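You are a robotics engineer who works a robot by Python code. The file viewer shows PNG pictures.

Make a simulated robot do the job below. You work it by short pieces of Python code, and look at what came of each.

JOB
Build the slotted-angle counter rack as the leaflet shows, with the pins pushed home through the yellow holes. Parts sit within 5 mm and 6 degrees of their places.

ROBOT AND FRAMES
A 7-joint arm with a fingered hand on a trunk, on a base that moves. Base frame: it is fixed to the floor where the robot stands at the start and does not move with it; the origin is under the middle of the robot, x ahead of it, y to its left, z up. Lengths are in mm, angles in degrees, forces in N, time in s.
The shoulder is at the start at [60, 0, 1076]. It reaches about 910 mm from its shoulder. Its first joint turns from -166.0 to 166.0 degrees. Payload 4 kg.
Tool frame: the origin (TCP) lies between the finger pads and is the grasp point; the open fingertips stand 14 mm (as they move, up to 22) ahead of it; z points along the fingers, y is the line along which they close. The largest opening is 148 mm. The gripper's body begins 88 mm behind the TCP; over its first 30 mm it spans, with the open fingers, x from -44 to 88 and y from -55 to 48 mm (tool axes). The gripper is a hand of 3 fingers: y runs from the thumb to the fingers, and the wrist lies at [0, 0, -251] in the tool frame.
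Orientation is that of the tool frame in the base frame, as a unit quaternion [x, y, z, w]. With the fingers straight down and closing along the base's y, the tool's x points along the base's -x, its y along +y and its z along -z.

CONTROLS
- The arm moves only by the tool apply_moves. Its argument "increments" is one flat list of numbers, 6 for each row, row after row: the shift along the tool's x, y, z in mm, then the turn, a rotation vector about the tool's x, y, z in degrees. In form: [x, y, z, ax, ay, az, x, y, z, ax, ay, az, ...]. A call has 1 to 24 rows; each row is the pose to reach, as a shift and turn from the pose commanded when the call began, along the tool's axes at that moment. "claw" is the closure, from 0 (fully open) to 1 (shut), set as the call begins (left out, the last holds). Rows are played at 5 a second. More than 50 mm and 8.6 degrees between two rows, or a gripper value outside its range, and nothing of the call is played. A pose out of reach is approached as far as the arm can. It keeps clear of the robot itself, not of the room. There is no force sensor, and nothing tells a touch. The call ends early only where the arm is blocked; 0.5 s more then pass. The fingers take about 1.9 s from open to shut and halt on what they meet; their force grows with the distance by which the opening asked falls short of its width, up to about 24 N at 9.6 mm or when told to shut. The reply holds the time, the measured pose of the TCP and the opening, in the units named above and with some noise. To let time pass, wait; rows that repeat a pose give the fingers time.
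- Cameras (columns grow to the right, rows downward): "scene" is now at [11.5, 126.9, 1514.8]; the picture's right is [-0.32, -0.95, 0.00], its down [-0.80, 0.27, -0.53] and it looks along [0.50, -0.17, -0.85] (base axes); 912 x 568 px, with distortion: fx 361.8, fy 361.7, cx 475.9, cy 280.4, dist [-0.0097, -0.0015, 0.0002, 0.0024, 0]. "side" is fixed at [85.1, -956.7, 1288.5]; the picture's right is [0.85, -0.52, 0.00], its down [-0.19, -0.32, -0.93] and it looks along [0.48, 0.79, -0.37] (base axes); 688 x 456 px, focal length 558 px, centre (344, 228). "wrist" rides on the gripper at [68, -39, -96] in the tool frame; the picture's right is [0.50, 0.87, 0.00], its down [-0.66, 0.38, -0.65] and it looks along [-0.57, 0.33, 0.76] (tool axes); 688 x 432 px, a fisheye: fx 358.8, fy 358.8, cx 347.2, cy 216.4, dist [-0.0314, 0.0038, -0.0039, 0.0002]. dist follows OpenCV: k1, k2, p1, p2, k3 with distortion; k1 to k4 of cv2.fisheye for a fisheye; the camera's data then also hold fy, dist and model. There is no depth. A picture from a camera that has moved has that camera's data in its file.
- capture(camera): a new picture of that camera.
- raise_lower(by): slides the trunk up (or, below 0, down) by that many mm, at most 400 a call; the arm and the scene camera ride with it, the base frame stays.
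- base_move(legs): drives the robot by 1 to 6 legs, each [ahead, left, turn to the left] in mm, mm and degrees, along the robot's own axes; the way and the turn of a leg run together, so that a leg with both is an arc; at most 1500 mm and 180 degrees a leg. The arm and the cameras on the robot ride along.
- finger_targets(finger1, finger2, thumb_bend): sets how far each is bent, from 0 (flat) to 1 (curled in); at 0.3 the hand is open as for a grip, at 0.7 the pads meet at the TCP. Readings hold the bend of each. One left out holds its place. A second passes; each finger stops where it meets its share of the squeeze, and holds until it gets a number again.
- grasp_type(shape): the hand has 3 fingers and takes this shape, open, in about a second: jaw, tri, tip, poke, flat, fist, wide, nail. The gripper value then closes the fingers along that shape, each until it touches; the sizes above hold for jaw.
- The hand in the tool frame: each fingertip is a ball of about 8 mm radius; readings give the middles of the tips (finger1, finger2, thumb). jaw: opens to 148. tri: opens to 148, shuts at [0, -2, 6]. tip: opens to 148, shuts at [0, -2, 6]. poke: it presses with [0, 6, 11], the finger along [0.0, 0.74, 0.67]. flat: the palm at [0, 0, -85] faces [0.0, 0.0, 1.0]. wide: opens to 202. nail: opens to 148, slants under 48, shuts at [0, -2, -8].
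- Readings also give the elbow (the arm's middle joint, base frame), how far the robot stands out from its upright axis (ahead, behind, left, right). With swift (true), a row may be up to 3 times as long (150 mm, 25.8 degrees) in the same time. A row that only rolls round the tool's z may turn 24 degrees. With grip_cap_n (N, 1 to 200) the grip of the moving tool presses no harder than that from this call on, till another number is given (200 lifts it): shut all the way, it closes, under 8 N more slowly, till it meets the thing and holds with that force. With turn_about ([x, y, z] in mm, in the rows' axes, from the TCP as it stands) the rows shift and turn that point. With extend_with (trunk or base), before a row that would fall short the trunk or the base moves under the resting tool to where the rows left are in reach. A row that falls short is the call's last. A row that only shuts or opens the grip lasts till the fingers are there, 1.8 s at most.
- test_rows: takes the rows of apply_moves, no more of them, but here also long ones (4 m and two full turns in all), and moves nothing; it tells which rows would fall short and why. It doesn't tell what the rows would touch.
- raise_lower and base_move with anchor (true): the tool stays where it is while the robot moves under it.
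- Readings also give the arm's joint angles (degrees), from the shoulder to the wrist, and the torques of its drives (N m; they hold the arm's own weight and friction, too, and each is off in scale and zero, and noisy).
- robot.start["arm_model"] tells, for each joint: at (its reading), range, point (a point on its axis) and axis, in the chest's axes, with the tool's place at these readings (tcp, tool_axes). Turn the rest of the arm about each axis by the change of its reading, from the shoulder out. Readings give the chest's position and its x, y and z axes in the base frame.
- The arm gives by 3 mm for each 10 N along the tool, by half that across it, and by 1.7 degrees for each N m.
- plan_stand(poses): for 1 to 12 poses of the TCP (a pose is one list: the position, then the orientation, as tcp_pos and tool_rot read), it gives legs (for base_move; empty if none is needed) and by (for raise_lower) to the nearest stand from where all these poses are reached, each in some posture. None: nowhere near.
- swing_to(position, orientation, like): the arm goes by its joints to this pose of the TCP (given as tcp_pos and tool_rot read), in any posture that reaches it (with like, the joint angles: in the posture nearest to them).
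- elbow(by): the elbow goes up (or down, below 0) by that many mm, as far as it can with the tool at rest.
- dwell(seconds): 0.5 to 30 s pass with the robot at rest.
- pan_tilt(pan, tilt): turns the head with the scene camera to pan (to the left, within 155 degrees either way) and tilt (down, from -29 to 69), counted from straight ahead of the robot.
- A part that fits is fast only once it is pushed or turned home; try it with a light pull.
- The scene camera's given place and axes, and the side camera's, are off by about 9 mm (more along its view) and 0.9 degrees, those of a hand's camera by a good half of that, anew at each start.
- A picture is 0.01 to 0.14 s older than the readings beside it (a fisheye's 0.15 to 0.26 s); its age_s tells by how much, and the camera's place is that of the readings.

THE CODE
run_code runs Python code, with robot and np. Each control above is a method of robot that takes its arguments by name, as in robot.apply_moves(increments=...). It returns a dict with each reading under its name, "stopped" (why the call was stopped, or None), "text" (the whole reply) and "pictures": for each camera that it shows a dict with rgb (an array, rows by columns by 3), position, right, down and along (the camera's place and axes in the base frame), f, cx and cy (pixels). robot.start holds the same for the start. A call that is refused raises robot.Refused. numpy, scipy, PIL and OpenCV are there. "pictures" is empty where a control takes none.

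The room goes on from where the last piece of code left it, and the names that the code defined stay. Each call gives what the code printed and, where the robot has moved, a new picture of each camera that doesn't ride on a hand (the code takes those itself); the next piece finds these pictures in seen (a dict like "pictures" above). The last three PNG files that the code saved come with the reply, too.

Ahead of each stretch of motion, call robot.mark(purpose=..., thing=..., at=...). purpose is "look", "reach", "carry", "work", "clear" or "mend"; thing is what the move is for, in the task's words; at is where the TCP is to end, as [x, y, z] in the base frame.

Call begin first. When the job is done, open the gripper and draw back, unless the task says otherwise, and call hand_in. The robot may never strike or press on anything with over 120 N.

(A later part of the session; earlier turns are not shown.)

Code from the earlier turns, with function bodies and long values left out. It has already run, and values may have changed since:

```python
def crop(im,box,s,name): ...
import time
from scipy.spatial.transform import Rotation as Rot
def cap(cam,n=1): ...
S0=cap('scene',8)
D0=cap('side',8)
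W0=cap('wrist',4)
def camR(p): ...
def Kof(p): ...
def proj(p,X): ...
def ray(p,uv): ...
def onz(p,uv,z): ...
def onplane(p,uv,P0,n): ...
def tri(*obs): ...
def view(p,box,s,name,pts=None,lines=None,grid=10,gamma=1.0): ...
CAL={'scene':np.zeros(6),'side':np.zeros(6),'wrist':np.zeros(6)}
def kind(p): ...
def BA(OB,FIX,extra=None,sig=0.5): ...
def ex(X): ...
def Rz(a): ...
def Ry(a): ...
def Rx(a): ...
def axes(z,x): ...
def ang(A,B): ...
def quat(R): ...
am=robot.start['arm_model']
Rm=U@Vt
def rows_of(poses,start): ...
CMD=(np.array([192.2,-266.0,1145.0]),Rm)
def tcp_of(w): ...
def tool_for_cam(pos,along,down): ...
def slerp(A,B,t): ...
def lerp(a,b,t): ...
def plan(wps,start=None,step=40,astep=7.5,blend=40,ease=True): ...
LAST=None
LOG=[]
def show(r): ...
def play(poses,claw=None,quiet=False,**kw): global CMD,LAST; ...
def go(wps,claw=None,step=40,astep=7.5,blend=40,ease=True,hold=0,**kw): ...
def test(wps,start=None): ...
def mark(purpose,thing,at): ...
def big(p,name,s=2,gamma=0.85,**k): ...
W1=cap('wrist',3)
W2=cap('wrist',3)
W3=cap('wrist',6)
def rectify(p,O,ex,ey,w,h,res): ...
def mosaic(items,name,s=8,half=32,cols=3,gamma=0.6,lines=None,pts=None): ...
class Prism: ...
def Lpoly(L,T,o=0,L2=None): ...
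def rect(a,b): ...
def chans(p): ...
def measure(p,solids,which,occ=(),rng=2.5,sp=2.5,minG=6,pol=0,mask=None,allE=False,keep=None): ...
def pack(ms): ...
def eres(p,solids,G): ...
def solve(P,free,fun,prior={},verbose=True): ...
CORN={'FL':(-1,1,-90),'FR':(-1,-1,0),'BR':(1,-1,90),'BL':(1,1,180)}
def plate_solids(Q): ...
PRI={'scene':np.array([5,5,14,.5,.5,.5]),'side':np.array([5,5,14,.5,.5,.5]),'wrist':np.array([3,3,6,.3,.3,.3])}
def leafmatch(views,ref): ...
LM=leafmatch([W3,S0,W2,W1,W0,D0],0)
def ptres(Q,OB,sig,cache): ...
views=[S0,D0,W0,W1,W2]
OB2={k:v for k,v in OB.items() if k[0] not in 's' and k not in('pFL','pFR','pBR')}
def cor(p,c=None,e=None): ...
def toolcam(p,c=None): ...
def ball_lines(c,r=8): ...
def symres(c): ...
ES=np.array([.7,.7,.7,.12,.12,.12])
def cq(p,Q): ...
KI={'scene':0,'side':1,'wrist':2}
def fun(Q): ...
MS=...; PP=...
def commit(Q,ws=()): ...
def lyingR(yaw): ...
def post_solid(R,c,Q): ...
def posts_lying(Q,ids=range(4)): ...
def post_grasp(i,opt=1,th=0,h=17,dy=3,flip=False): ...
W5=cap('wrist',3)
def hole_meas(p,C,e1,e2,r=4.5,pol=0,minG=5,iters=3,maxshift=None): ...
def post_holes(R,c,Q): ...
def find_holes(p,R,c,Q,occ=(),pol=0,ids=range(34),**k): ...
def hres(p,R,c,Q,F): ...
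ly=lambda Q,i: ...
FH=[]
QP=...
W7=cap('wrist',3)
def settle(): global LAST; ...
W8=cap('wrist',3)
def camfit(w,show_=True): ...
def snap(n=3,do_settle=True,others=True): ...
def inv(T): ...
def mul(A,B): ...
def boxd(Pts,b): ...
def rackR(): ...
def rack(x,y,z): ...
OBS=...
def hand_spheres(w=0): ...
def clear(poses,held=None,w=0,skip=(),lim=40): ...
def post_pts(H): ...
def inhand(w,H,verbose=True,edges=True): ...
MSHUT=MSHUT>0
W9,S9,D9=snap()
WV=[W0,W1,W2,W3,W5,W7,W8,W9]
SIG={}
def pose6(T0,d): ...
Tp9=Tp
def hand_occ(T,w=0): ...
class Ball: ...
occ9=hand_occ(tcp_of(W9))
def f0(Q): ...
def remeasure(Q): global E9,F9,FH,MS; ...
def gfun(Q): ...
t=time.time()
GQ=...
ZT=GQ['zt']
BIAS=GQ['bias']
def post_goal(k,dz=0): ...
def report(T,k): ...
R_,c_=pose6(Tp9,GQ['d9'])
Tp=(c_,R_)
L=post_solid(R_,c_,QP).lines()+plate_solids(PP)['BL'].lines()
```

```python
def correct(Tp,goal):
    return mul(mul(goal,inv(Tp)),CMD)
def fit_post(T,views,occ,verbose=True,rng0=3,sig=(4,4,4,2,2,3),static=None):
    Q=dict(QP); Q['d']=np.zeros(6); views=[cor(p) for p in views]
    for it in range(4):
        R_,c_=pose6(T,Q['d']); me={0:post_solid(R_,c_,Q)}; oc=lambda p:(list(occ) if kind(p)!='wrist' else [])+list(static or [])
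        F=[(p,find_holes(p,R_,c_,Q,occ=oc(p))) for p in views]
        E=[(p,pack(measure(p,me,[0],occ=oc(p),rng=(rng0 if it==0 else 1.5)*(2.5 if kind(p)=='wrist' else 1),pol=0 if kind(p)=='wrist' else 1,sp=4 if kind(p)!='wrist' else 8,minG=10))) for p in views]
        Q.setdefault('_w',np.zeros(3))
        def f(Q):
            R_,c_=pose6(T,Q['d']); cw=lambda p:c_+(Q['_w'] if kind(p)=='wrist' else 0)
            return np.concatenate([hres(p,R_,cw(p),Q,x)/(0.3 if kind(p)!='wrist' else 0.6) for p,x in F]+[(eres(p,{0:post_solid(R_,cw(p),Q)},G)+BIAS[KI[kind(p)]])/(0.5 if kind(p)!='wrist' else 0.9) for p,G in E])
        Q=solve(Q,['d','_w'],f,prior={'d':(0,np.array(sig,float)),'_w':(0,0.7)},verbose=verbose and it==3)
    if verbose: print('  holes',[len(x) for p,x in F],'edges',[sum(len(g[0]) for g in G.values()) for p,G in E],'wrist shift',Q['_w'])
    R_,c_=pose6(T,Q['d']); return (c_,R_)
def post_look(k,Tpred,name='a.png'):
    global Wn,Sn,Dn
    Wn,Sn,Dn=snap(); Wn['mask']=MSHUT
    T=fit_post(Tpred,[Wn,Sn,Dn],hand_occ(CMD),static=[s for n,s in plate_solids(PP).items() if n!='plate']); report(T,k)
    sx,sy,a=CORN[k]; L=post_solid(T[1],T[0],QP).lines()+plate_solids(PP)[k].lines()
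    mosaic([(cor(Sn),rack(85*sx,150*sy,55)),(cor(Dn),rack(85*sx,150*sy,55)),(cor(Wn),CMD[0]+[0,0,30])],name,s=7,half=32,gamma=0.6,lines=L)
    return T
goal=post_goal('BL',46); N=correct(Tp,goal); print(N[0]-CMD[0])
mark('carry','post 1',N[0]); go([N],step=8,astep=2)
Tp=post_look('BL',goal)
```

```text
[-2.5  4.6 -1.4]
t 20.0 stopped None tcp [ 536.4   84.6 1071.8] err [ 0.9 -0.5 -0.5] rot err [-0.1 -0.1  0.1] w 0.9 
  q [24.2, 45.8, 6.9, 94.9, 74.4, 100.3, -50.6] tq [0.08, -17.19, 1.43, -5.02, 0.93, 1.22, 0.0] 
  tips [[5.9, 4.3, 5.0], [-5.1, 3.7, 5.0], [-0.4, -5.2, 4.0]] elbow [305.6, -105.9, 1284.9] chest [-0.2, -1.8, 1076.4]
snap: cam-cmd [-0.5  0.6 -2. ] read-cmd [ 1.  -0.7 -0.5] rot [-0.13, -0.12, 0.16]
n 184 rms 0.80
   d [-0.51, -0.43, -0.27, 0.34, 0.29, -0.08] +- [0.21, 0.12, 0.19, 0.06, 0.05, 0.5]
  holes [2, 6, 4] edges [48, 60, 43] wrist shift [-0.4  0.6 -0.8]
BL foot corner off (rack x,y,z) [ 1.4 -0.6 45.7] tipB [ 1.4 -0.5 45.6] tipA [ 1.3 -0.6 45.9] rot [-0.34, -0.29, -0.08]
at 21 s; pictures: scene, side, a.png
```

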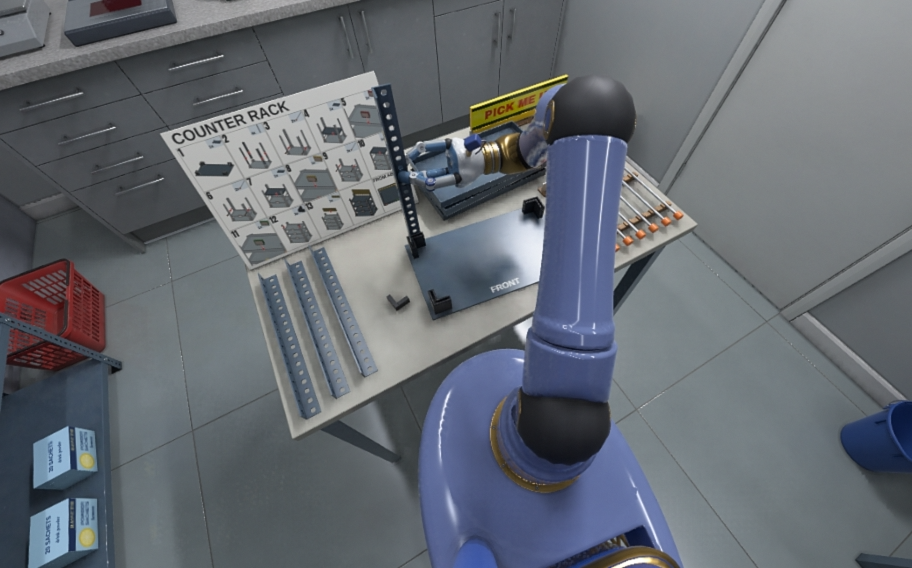

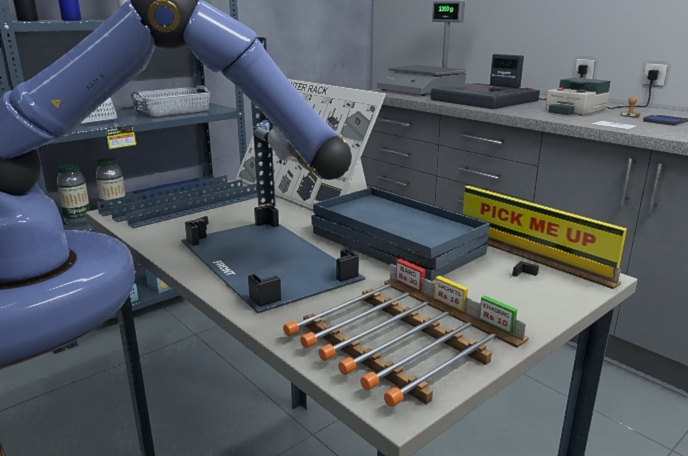

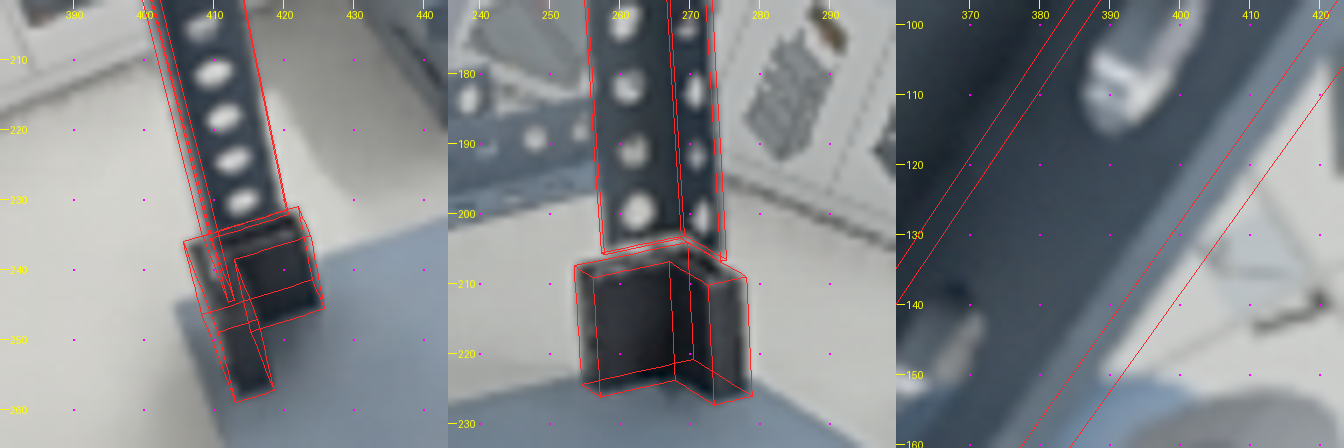

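```python
mark('work','post 1',correct(Tp,post_goal('BL',0))[0])
N1=correct(Tp,post_goal('BL',44)); N2=correct(Tp,post_goal('BL',25))
play([N1]+plan([N2],start=N1,step=5,ease=False))
Tp=post_look('BL',post_goal('BL',25))
```

```text
t 21.9 stopped None tcp [ 535.7   85.1 1050.7] err [ 0.7  0.4 -0.7] rot err [-0.2  0.1  0.3] w 0.9 
  q [24.2, 48.2, 6.7, 94.7, 73.7, 99.8, -52.4] tq [-0.39, -17.49, 1.47, -4.78, 0.86, 1.2, 0.04] 
  tips [[5.9, 4.3, 5.0], [-5.1, 3.7, 5.0], [-0.4, -5.2, 4.0]] elbow [313.3, -107.8, 1275.0] chest [0.0, -1.9, 1076.4]
snap: cam-cmd [-0.7  0.2 -0.1] read-cmd [ 0.5  0.5 -0.4] rot [-0.33, 0.12, 0.18]
n 168 rms 0.85
   d [-0.18, -0.13, 0.37, 0.27, -0.29, 0.06] +- [0.22, 0.14, 0.21, 0.07, 0.06, 0.53]
  holes [2, 6, 4] edges [48, 49, 38] wrist shift [-0.8  0.7 -0.8]
BL foot corner off (rack x,y,z) [-0.7 -0.7 25.4] tipB [-0.7 -0.7 25.5] tipA [-0.7 -0.7 25.5] rot [-0.27, 0.29, 0.06]
at 22 s; pictures: scene, side, a.png
```

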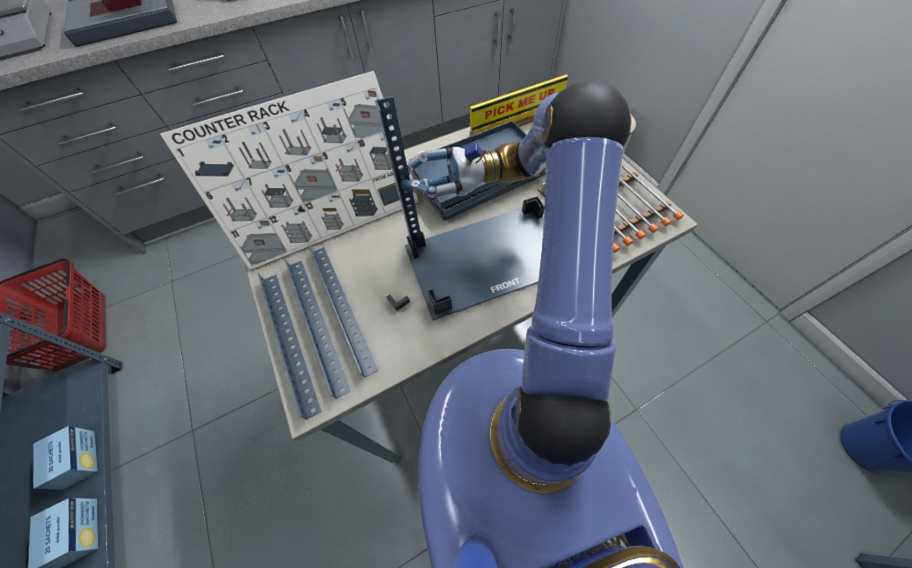

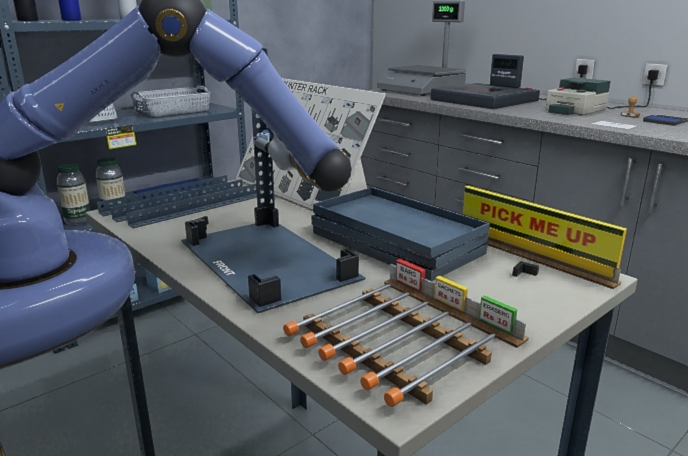

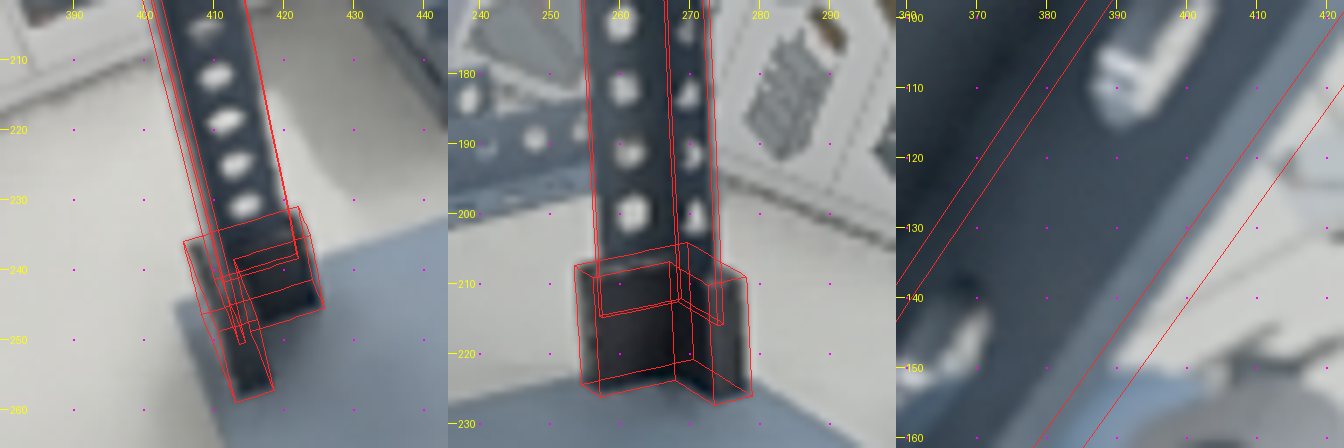

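```python
N=(CMD[0]+[0.2,0.3,-28.5],CMD[1]); go([N],step=5,ease=False)
Tp=post_look('BL',post_goal('BL',0)); show(LAST)
```

```text
t 23.8 stopped None tcp [ 533.7   84.4 1025.9] err [-1.5 -0.6  3. ] rot err [ 0.2 -0.1  0.2] w 0.9 
  q [24.2, 51.6, 6.8, 93.9, 73.1, 99.2, -55.0] tq [-0.97, -11.04, -1.32, -2.02, -1.54, -1.82, -0.03] 
  tips [[5.9, 4.3, 5.0], [-4.3, 4.1, 4.0], [-0.4, -5.2, 4.0]] elbow [320.0, -112.8, 1257.5] chest [-1.6, -1.0, 1075.5]
snap: cam-cmd [ 0.8 -0.5  3.7] read-cmd [-1.4 -0.9  2.9] rot [0.02, -0.15, 0.09]
n 159 rms 0.89
   d [0.43, 0.15, 1.85, 0.33, -0.15, 0.26] +- [0.22, 0.14, 0.21, 0.08, 0.06, 0.5]
  holes [2, 8, 5] edges [48, 45, 27] wrist shift [-0.3  0.4 -1. ]
BL foot corner off (rack x,y,z) [-0.9 -1.1  1.8] tipB [-0.9 -1.3  1.9] tipA [-0.7 -1.1  2. ] rot [-0.33, 0.15, 0.26]
t 24.3 stopped None tcp [ 533.8   84.1 1025.8] err [-1.4 -0.9  2.9] rot err [ 0.2 -0.1  0.2] w 0.9 
  q [24.2, 51.6, 6.8, 93.9, 73.1, 99.3, -55.0] tq [-0.96, -11.26, -1.72, -2.0, -1.58, -1.84, -0.01] 
  tips [[5.9, 4.3, 5.0], [-4.3, 4.1, 4.0], [-0.4, -5.2, 4.0]] elbow [322.6, -115.9, 1257.7] chest [-1.6, -0.9, 1075.2]
at 24 s; pictures: scene, side, a.png
```

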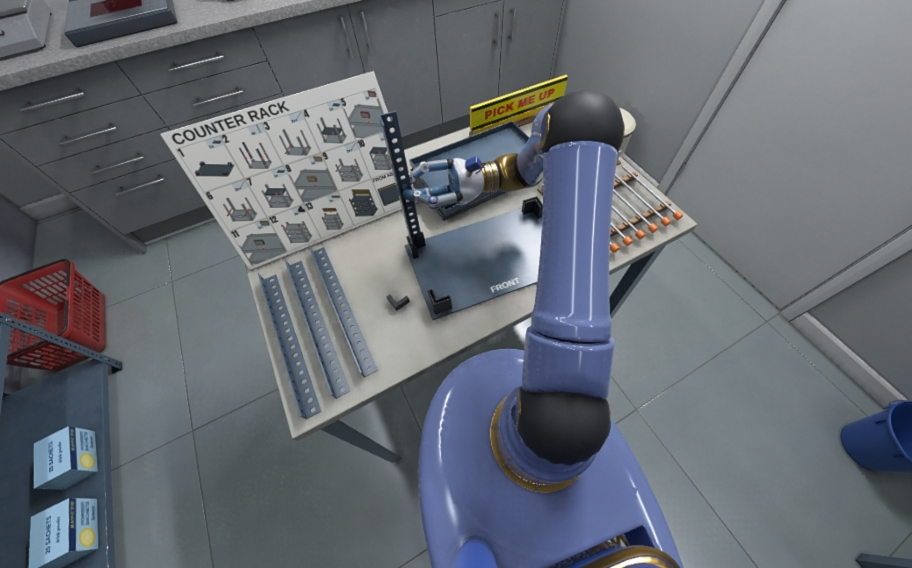

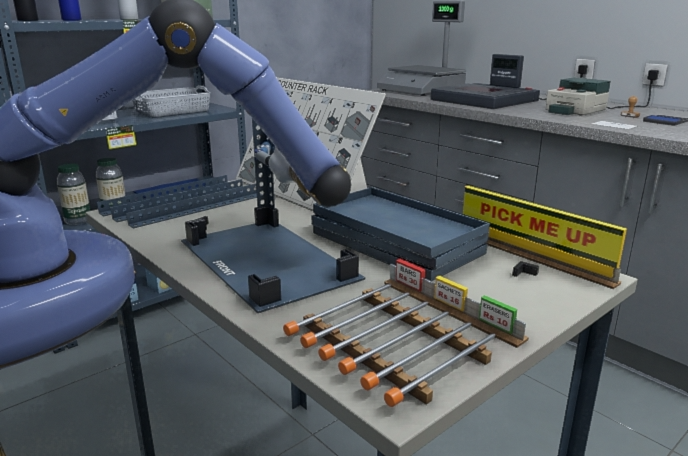

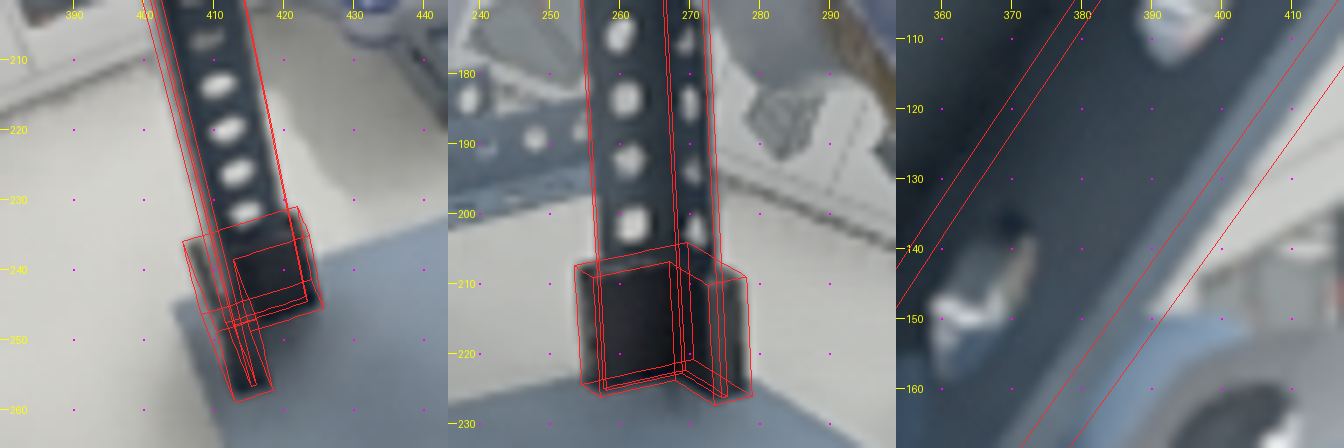

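```python
def fk(q,chest=None):
    q=np.array(q)-am['at']; T=(np.zeros(3),np.eye(3)); pts=[];axs=[]
    for i in range(7):
        a=np.array(am['axis'][i]); a=a/np.linalg.norm(a); p=np.array(am['point'][i]); pts.append(T[0]+T[1]@p); axs.append(T[1]@a)
        R=Rot.from_rotvec(a*np.radians(q[i])).as_matrix(); T=mul(T,(p-R@p,R))
    return mul(T,(np.array(am['tcp']),Rm)),np.array(pts),np.array(axs)
def force(r,ref):
    T,pts,axs=fk(r['joint angles']); J=np.cross(axs,(T[0]-pts)/1000); dt=np.array(r['joint torques'])-np.array(ref['joint torques']); w=1/np.array([.5,.5,.5,.5,.12,.12,.12])
    return -(np.array(r['chest axes']).T@np.linalg.lstsq(J*w[:,None],dt*w,rcond=None)[0])
REF=LOG[-2][1]; print('force on hand',force(LAST,REF))
z0=CMD[0].copy()
play([(z0+[0,0,-2],CMD[1]),(z0+[0,0,-3.5],CMD[1])]); settle(); print('force on hand',force(LAST,REF))
Tp=post_look('BL',Tp)
```

```text
force on hand [ 1.2 -0.8 15.6]
t 24.9 stopped None tcp [ 535.1   85.3 1025.7] err [-0.1  0.3  6.3] rot err [ 0.2 -0.2  0.1] w 1.0 
  q [24.2, 52.0, 6.8, 93.7, 73.1, 99.3, -55.1] tq [-1.13, -7.98, -3.09, -1.1, -2.58, -3.26, -0.06] 
  tips [[5.8, 4.0, 5.3], [-3.1, 4.2, 3.7], [-0.4, -5.2, 4.0]] elbow [322.0, -116.2, 1255.0] chest [-2.0, -1.1, 1075.3]
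force on hand [ 1.3 -1.4 22.5]
snap: cam-cmd [-1.7 -0.4  6.1] read-cmd [-0.1  0.3  6.3] rot [0.21, -0.09, 0.09]
n 154 rms 0.95
   d [0.18, 0.17, 0.21, 0.17, -0.07, -0.43] +- [0.22, 0.16, 0.22, 0.09, 0.06, 0.53]
  holes [1, 6, 5] edges [48, 46, 27] wrist shift [-0.6  0.6  0.4]
BL foot corner off (rack x,y,z) [-1.3 -1.8  2.1] tipB [-1.3 -1.7  2.2] tipA [-1.4 -1.8  2.3] rot [-0.5, 0.23, -0.17]
at 26 s; pictures: scene, side, a.png
```

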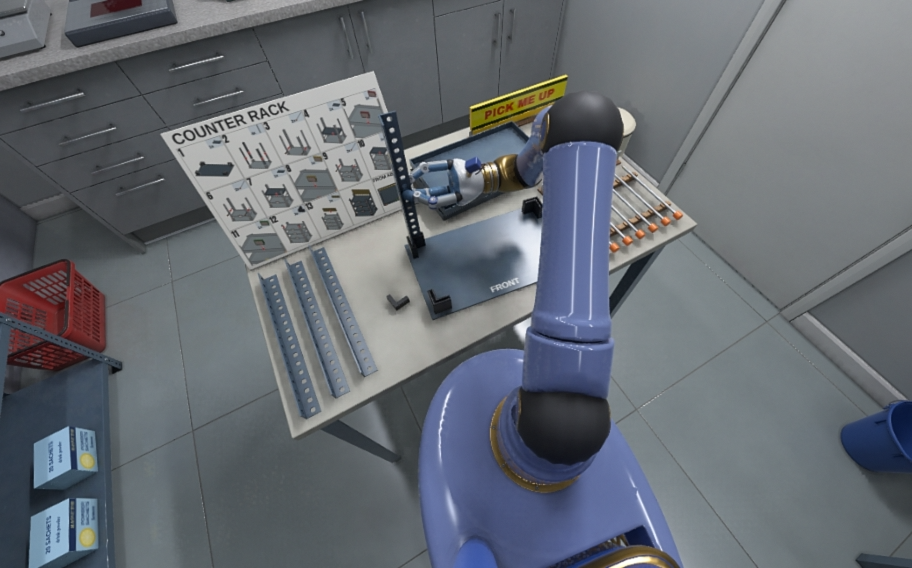

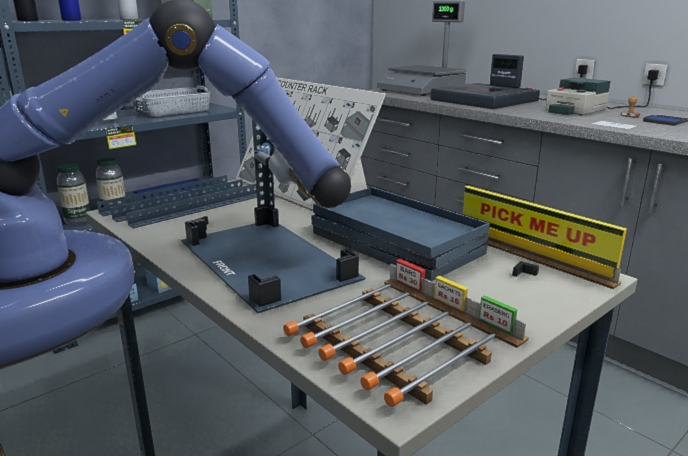

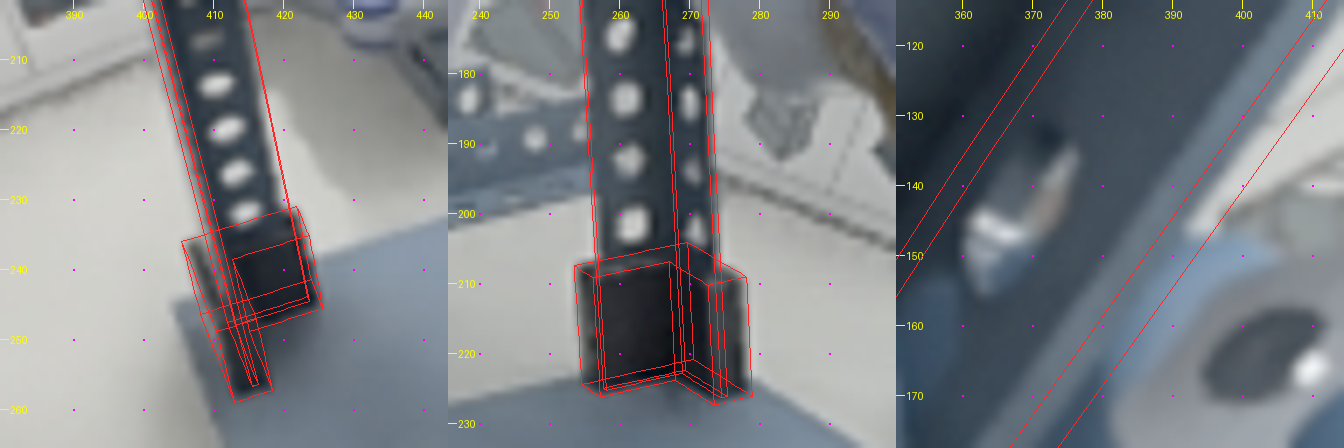

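```python
z0=CMD[0].copy()
play([(z0+[0,0,4],CMD[1]),(z0+[0,0,8],CMD[1]),(z0+[0,0,12],CMD[1])]); settle(); print('force on hand',force(LAST,REF))
Tp=post_look('BL',Tp)
```

```text
t 27.0 stopped None tcp [ 535.2   85.2 1032.3] err [-0.   0.2  0.9] rot err [-0.3  0.1  0.2] w 0.9 
  q [24.3, 50.7, 6.9, 94.2, 73.0, 99.1, -54.2] tq [-0.43, -17.81, 1.8, -4.98, 0.94, 1.35, 0.01] 
  tips [[5.9, 4.2, 4.7], [-3.1, 4.2, 3.7], [-0.4, -5.2, 4.0]] elbow [318.4, -109.7, 1264.4] chest [0.2, 0.4, 1076.8]
force on hand [ 0.2  0.1 -0. ]
snap: cam-cmd [ 0.2 -0.5 -0.2] read-cmd [-0.   0.2  1.1] rot [-0.28, 0.08, 0.08]
n 151 rms 0.83
   d [-0.71, -0.36, 4.96, -0.23, -0.18, 0.96] +- [0.23, 0.14, 0.25, 0.08, 0.06, 0.47]
  holes [3, 7, 2] edges [48, 41, 29] wrist shift [-0.6  0.6 -0.5]
BL foot corner off (rack x,y,z) [-1.1 -0.7  7. ] tipB [-1.1 -1.1  7.2] tipA [-0.7 -0.7  7.1] rot [-0.26, 0.41, 0.79]
at 28 s; pictures: scene, side, a.png
```

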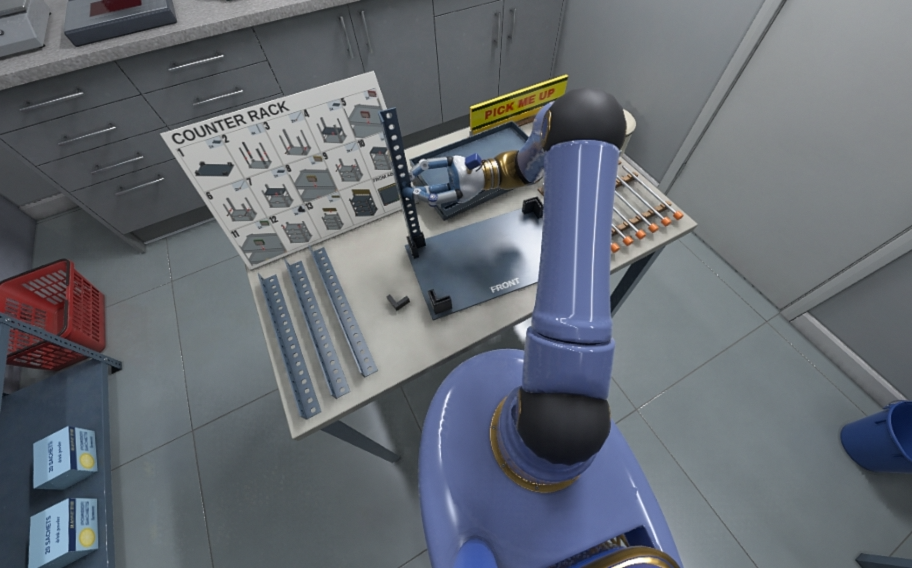

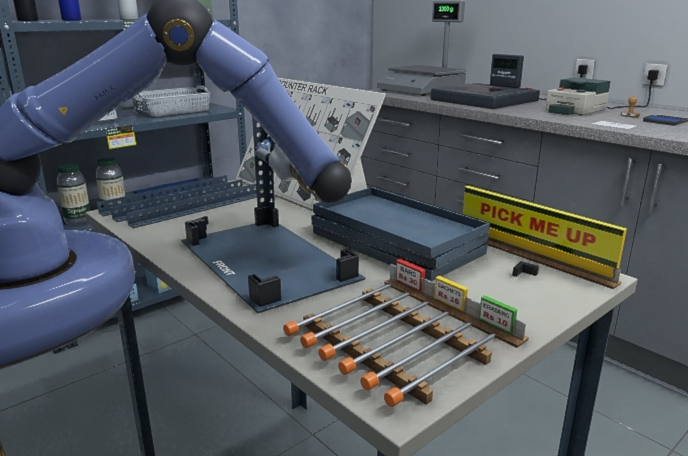

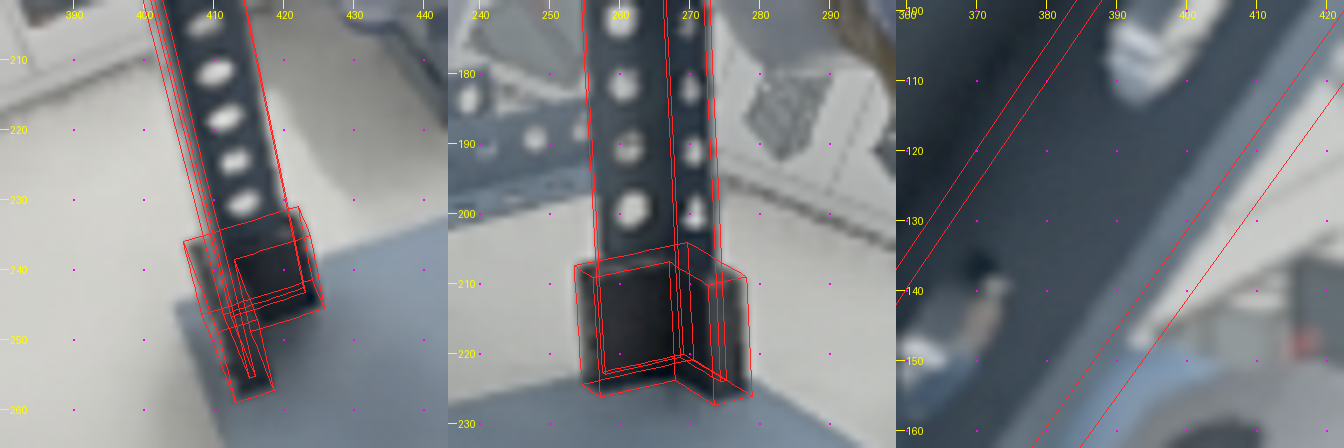

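```python
REF=LAST; z0=CMD[0].copy()
def steps(dirv,ds,ref,stop=None):
    p0=CMD[0].copy(); R=CMD[1]; dirv=np.array(dirv,float)
    for d in ds:
        r=play([(p0+dirv*d,R)],quiet=True); F=force(r,ref); m=(np.array(r['tcp_pos'])-p0)@dirv
        print('cmd %.1f moved %.1f F'%(d,m),F,'t',r['clock'])
        if stop and -(F@dirv)>stop: break
    return F
mark('work','post 1',z0-[0,0,12])
steps((0,0,-1),[2,4,5.5,7,9,12,15],REF,stop=26)
Tp=post_look('BL',post_goal('BL',2))
```

```text
cmd 2.0 moved 2.0 F [-0.1  0.1  0.3] t 28.4
cmd 4.0 moved 3.6 F [-0.1 -0.2  0.6] t 28.9
cmd 5.5 moved 4.2 F [-0.3  0.1  1.4] t 29.3
cmd 7.0 moved 4.5 F [-0.7 -0.3  7.2] t 29.7
cmd 9.0 moved 5.2 F [-0.1 -0.6 15. ] t 30.2
cmd 12.0 moved 5.7 F [ 1.3 -0.6 21. ] t 30.7
cmd 15.0 moved 5.8 F [ 0.6 -1.8 27.8] t 31.3
snap: cam-cmd [-0.9  0.6  8.9] read-cmd [ 0.2 -0.8  9.1] rot [0.48, -0.14, 0.16]
n 145 rms 0.91
   d [0.95, -0.14, -0.13, 0.4, -0.17, 1.34] +- [0.24, 0.16, 0.25, 0.09, 0.07, 0.54]
  holes [2, 7, 3] edges [43, 40, 29] wrist shift [0.1 0.8 0.2]
BL foot corner off (rack x,y,z) [-1.4 -1.1  1.9] tipB [-1.4 -1.7  2. ] tipA [-0.8 -1.1  2.1] rot [-0.4, 0.17, 1.34]
at 32 s; pictures: scene, side, a.png
```

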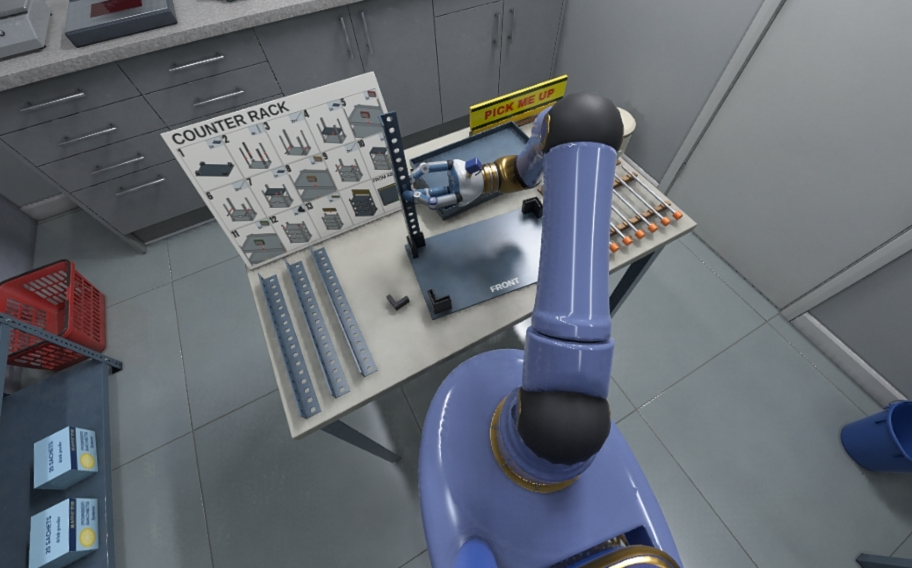

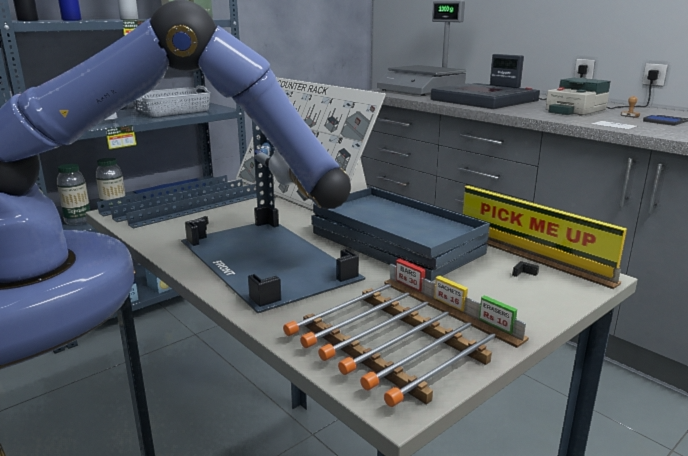

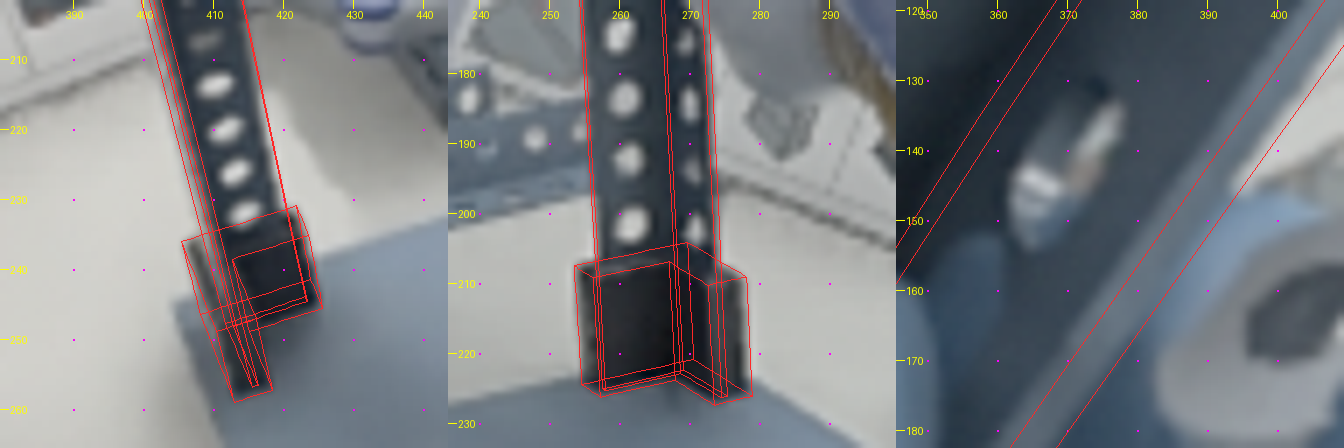

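```python
steps((0,0,1),[7,9,10,11,12,13],REF,stop=4)
```

```text
cmd 7.0 moved 8.4 F [ 0.8 -0.5  9.9] t 32.4
cmd 9.0 moved 8.8 F [-0.2 -1.5  3.4] t 32.8
cmd 10.0 moved 8.9 F [ 0.  -0.1  2.3] t 33.1
cmd 11.0 moved 10.1 F [-0.5  0.3 -0.7] t 33.4
cmd 12.0 moved 11.4 F [-0.5 -0.3 -1.8] t 34.0
cmd 13.0 moved 12.8 F [ 0.1 -0.3 -1.2] t 34.7
at 35 s; pictures: scene, side
```

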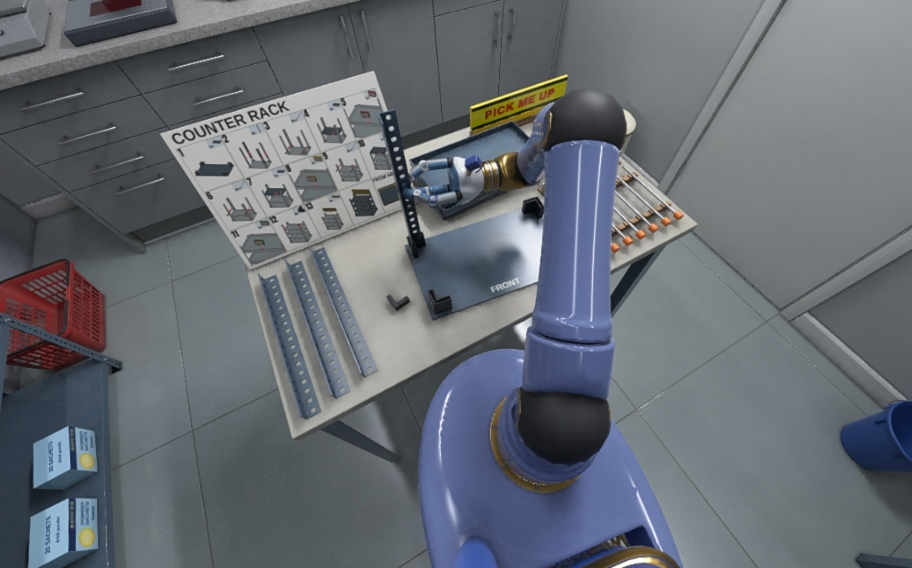

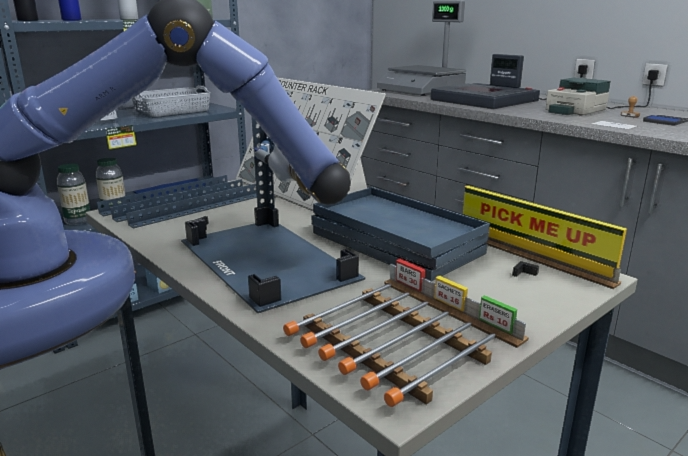

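```python
so=plate_solids(PP); L=so['plate'].lines()+so['BL'].lines()+so['FR'].lines()
mosaic([(cor(W7),(38,195)),(cor(W5),(72,130)),(cor(W8),(85,140)),(cor(W1),(275,92)),(cor(D0),(262,300)),(cor(W0),(310,168))],'a.png',s=10,half=24,gamma=0.6,lines=L)
mosaic([(cor(W7),(38,195)),(cor(W5),(72,130)),(cor(W8),(85,140)),(cor(W1),(275,92)),(cor(D0),(262,300)),(cor(W0),(310,168))],'b.png',s=10,half=24,gamma=0.6)
```

```text
at 35 s; pictures: a.png, b.png
```

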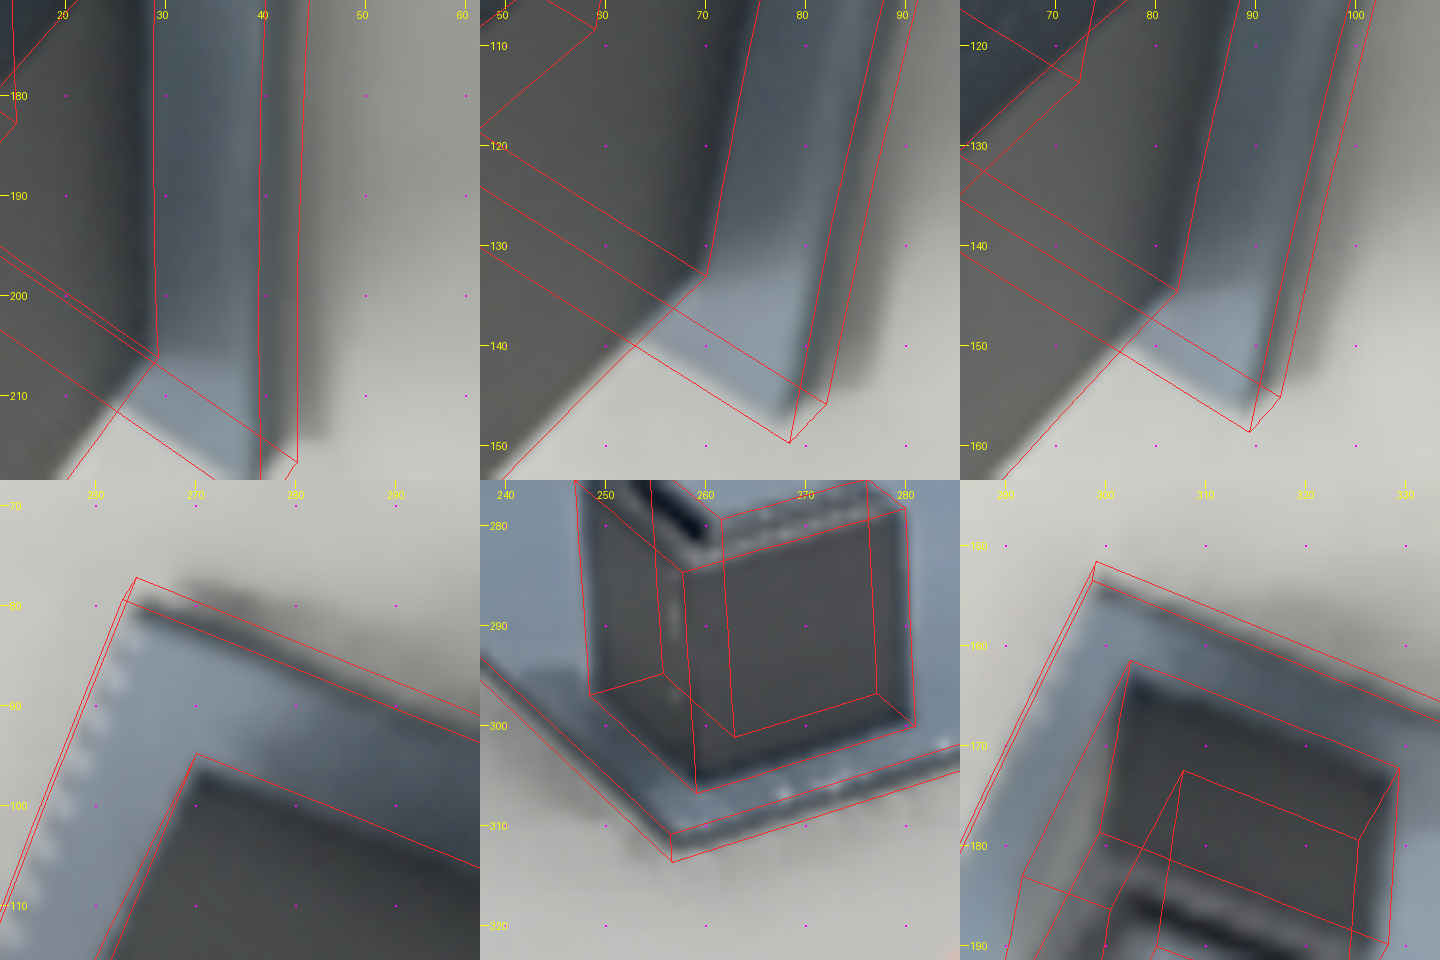

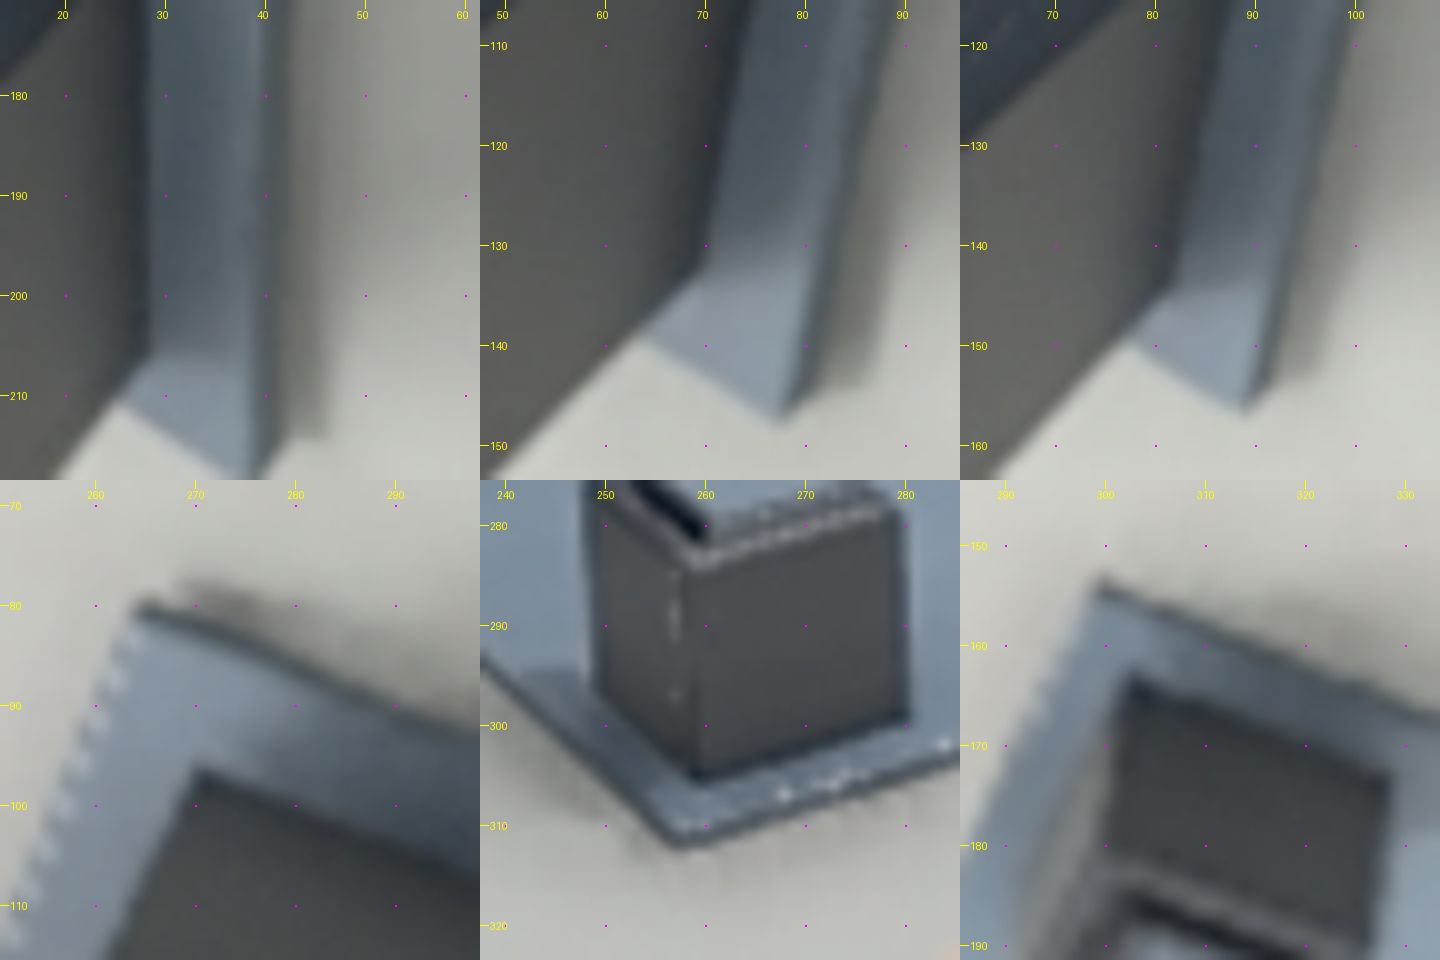

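```python
H_up=mul(inv(N2),(post_goal('BL',25.4)[0]+[-0.5,-0.6,0],post_goal('BL')[1])); print(H_up[0],np.round(H_up[1],3).tolist())
PP['pt']=6.
def post_goal(k,dz=0):
    sx,sy,a=CORN[k]; return rack(sx*90,sy*160,6+170+dz),rackR()@Rz(a)
def add_post(k):
    c,R=post_goal(k); OBS['post'+k]=(c+R@[14,14,0],R,np.array([14,14,170.]))
play([(CMD[0]+[0,0,-4],CMD[1])],quiet=True); print(force(LAST,REF))
add_post('BL'); del OBS['lie1']
g=post_grasp(1,h=14,dy=2); hov=(g[0]+[0,0,45],g[1])
back=(CMD[0]-CMD[1][:,2]*50,CMD[1])
wps=[back+(20,),(np.array([430,40,1030.]),slerp(CMD[1],g[1],0.4),60),(np.array([415,220,980.]),slerp(CMD[1],g[1],0.9),50),hov]
P=plan(wps); clear(P[2:],w=32)
mark('clear','post 1',back[0]); r=play([CMD],claw=0.8)
mark('reach','post 2',hov[0]); r=play(P)
Wn,Sn,Dn=snap()
TBL=fit_post(post_goal('BL'),[Sn,Dn],hand_occ(CMD),static=[s for n,s in plate_solids(PP).items() if n!='plate']); report(TBL,'BL')
big(cor(Wn),'a.png',lines=posts_lying(QP,[1])[1].lines())
```

```text
[-3.4 -1.3 20.4] [[-0.002, 0.055, 0.998], [-0.997, 0.076, -0.006], [-0.076, -0.996, 0.055]]
[-0.1 -0.1  4.8]
19 rows; clearances {('postBL', 'hand'): (-20, 12, 3), ('lie2', 'hand'): (27, 18, 9)}
t 36.6 stopped None tcp [ 535.1   85.1 1025.8] err [-0.1  0.1  0.4] rot err [-0.   0.1  0.3] w 30.3 
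  q [24.6, 51.7, 7.2, 94.0, 72.8, 98.9, -55.0] tq [-0.39, -16.64, 1.2, -4.32, 0.54, 0.86, 0.02] 
  tips [[19.4, 11.1, 6.0], [-20.2, 10.6, 6.7], [0.5, -22.7, 6.7]] elbow [326.8, -113.1, 1252.3] chest [-0.3, -0.2, 1076.0]
t 41.2 stopped None tcp [433.1 298.3 915.7] err [-0.6  1.1 -0.1] rot err [-0.2 -0.   0.1] w 30.1 
  q [-28.1, 32.0, 14.2, 98.2, -9.9, 51.2, -54.4] tq [-0.33, -14.53, 0.56, -5.7, -0.05, -0.02, 0.01] 
  tips [[19.4, 11.1, 6.0], [-20.2, 10.6, 6.7], [0.5, -22.7, 6.7]] elbow [240.7, 106.4, 1343.1] chest [-0.2, -0.2, 1075.8]
snap: cam-cmd [-1.7  2.4  1.1] read-cmd [-0.6  1.   0.1] rot [-0.1, -0.14, 0.14]
n 106 rms 0.43
   d [0.01, -0.69, -0.24, 0.66, -0.25, -3.34] +- [1.2, 2.61, 0.65, 0.82, 0.37, 0.74]
  holes [0, 12] edges [0, 73] wrist shift [0. 0. 0.]
BL foot corner off (rack x,y,z) [-0.8 -1.2 -0.2] tipB [-0.8  0.4 -0.1] tipA [-2.4 -1.2  0.1] rot [-0.66, 0.25, -3.34]
at 42 s; pictures: scene, side, a.png
```

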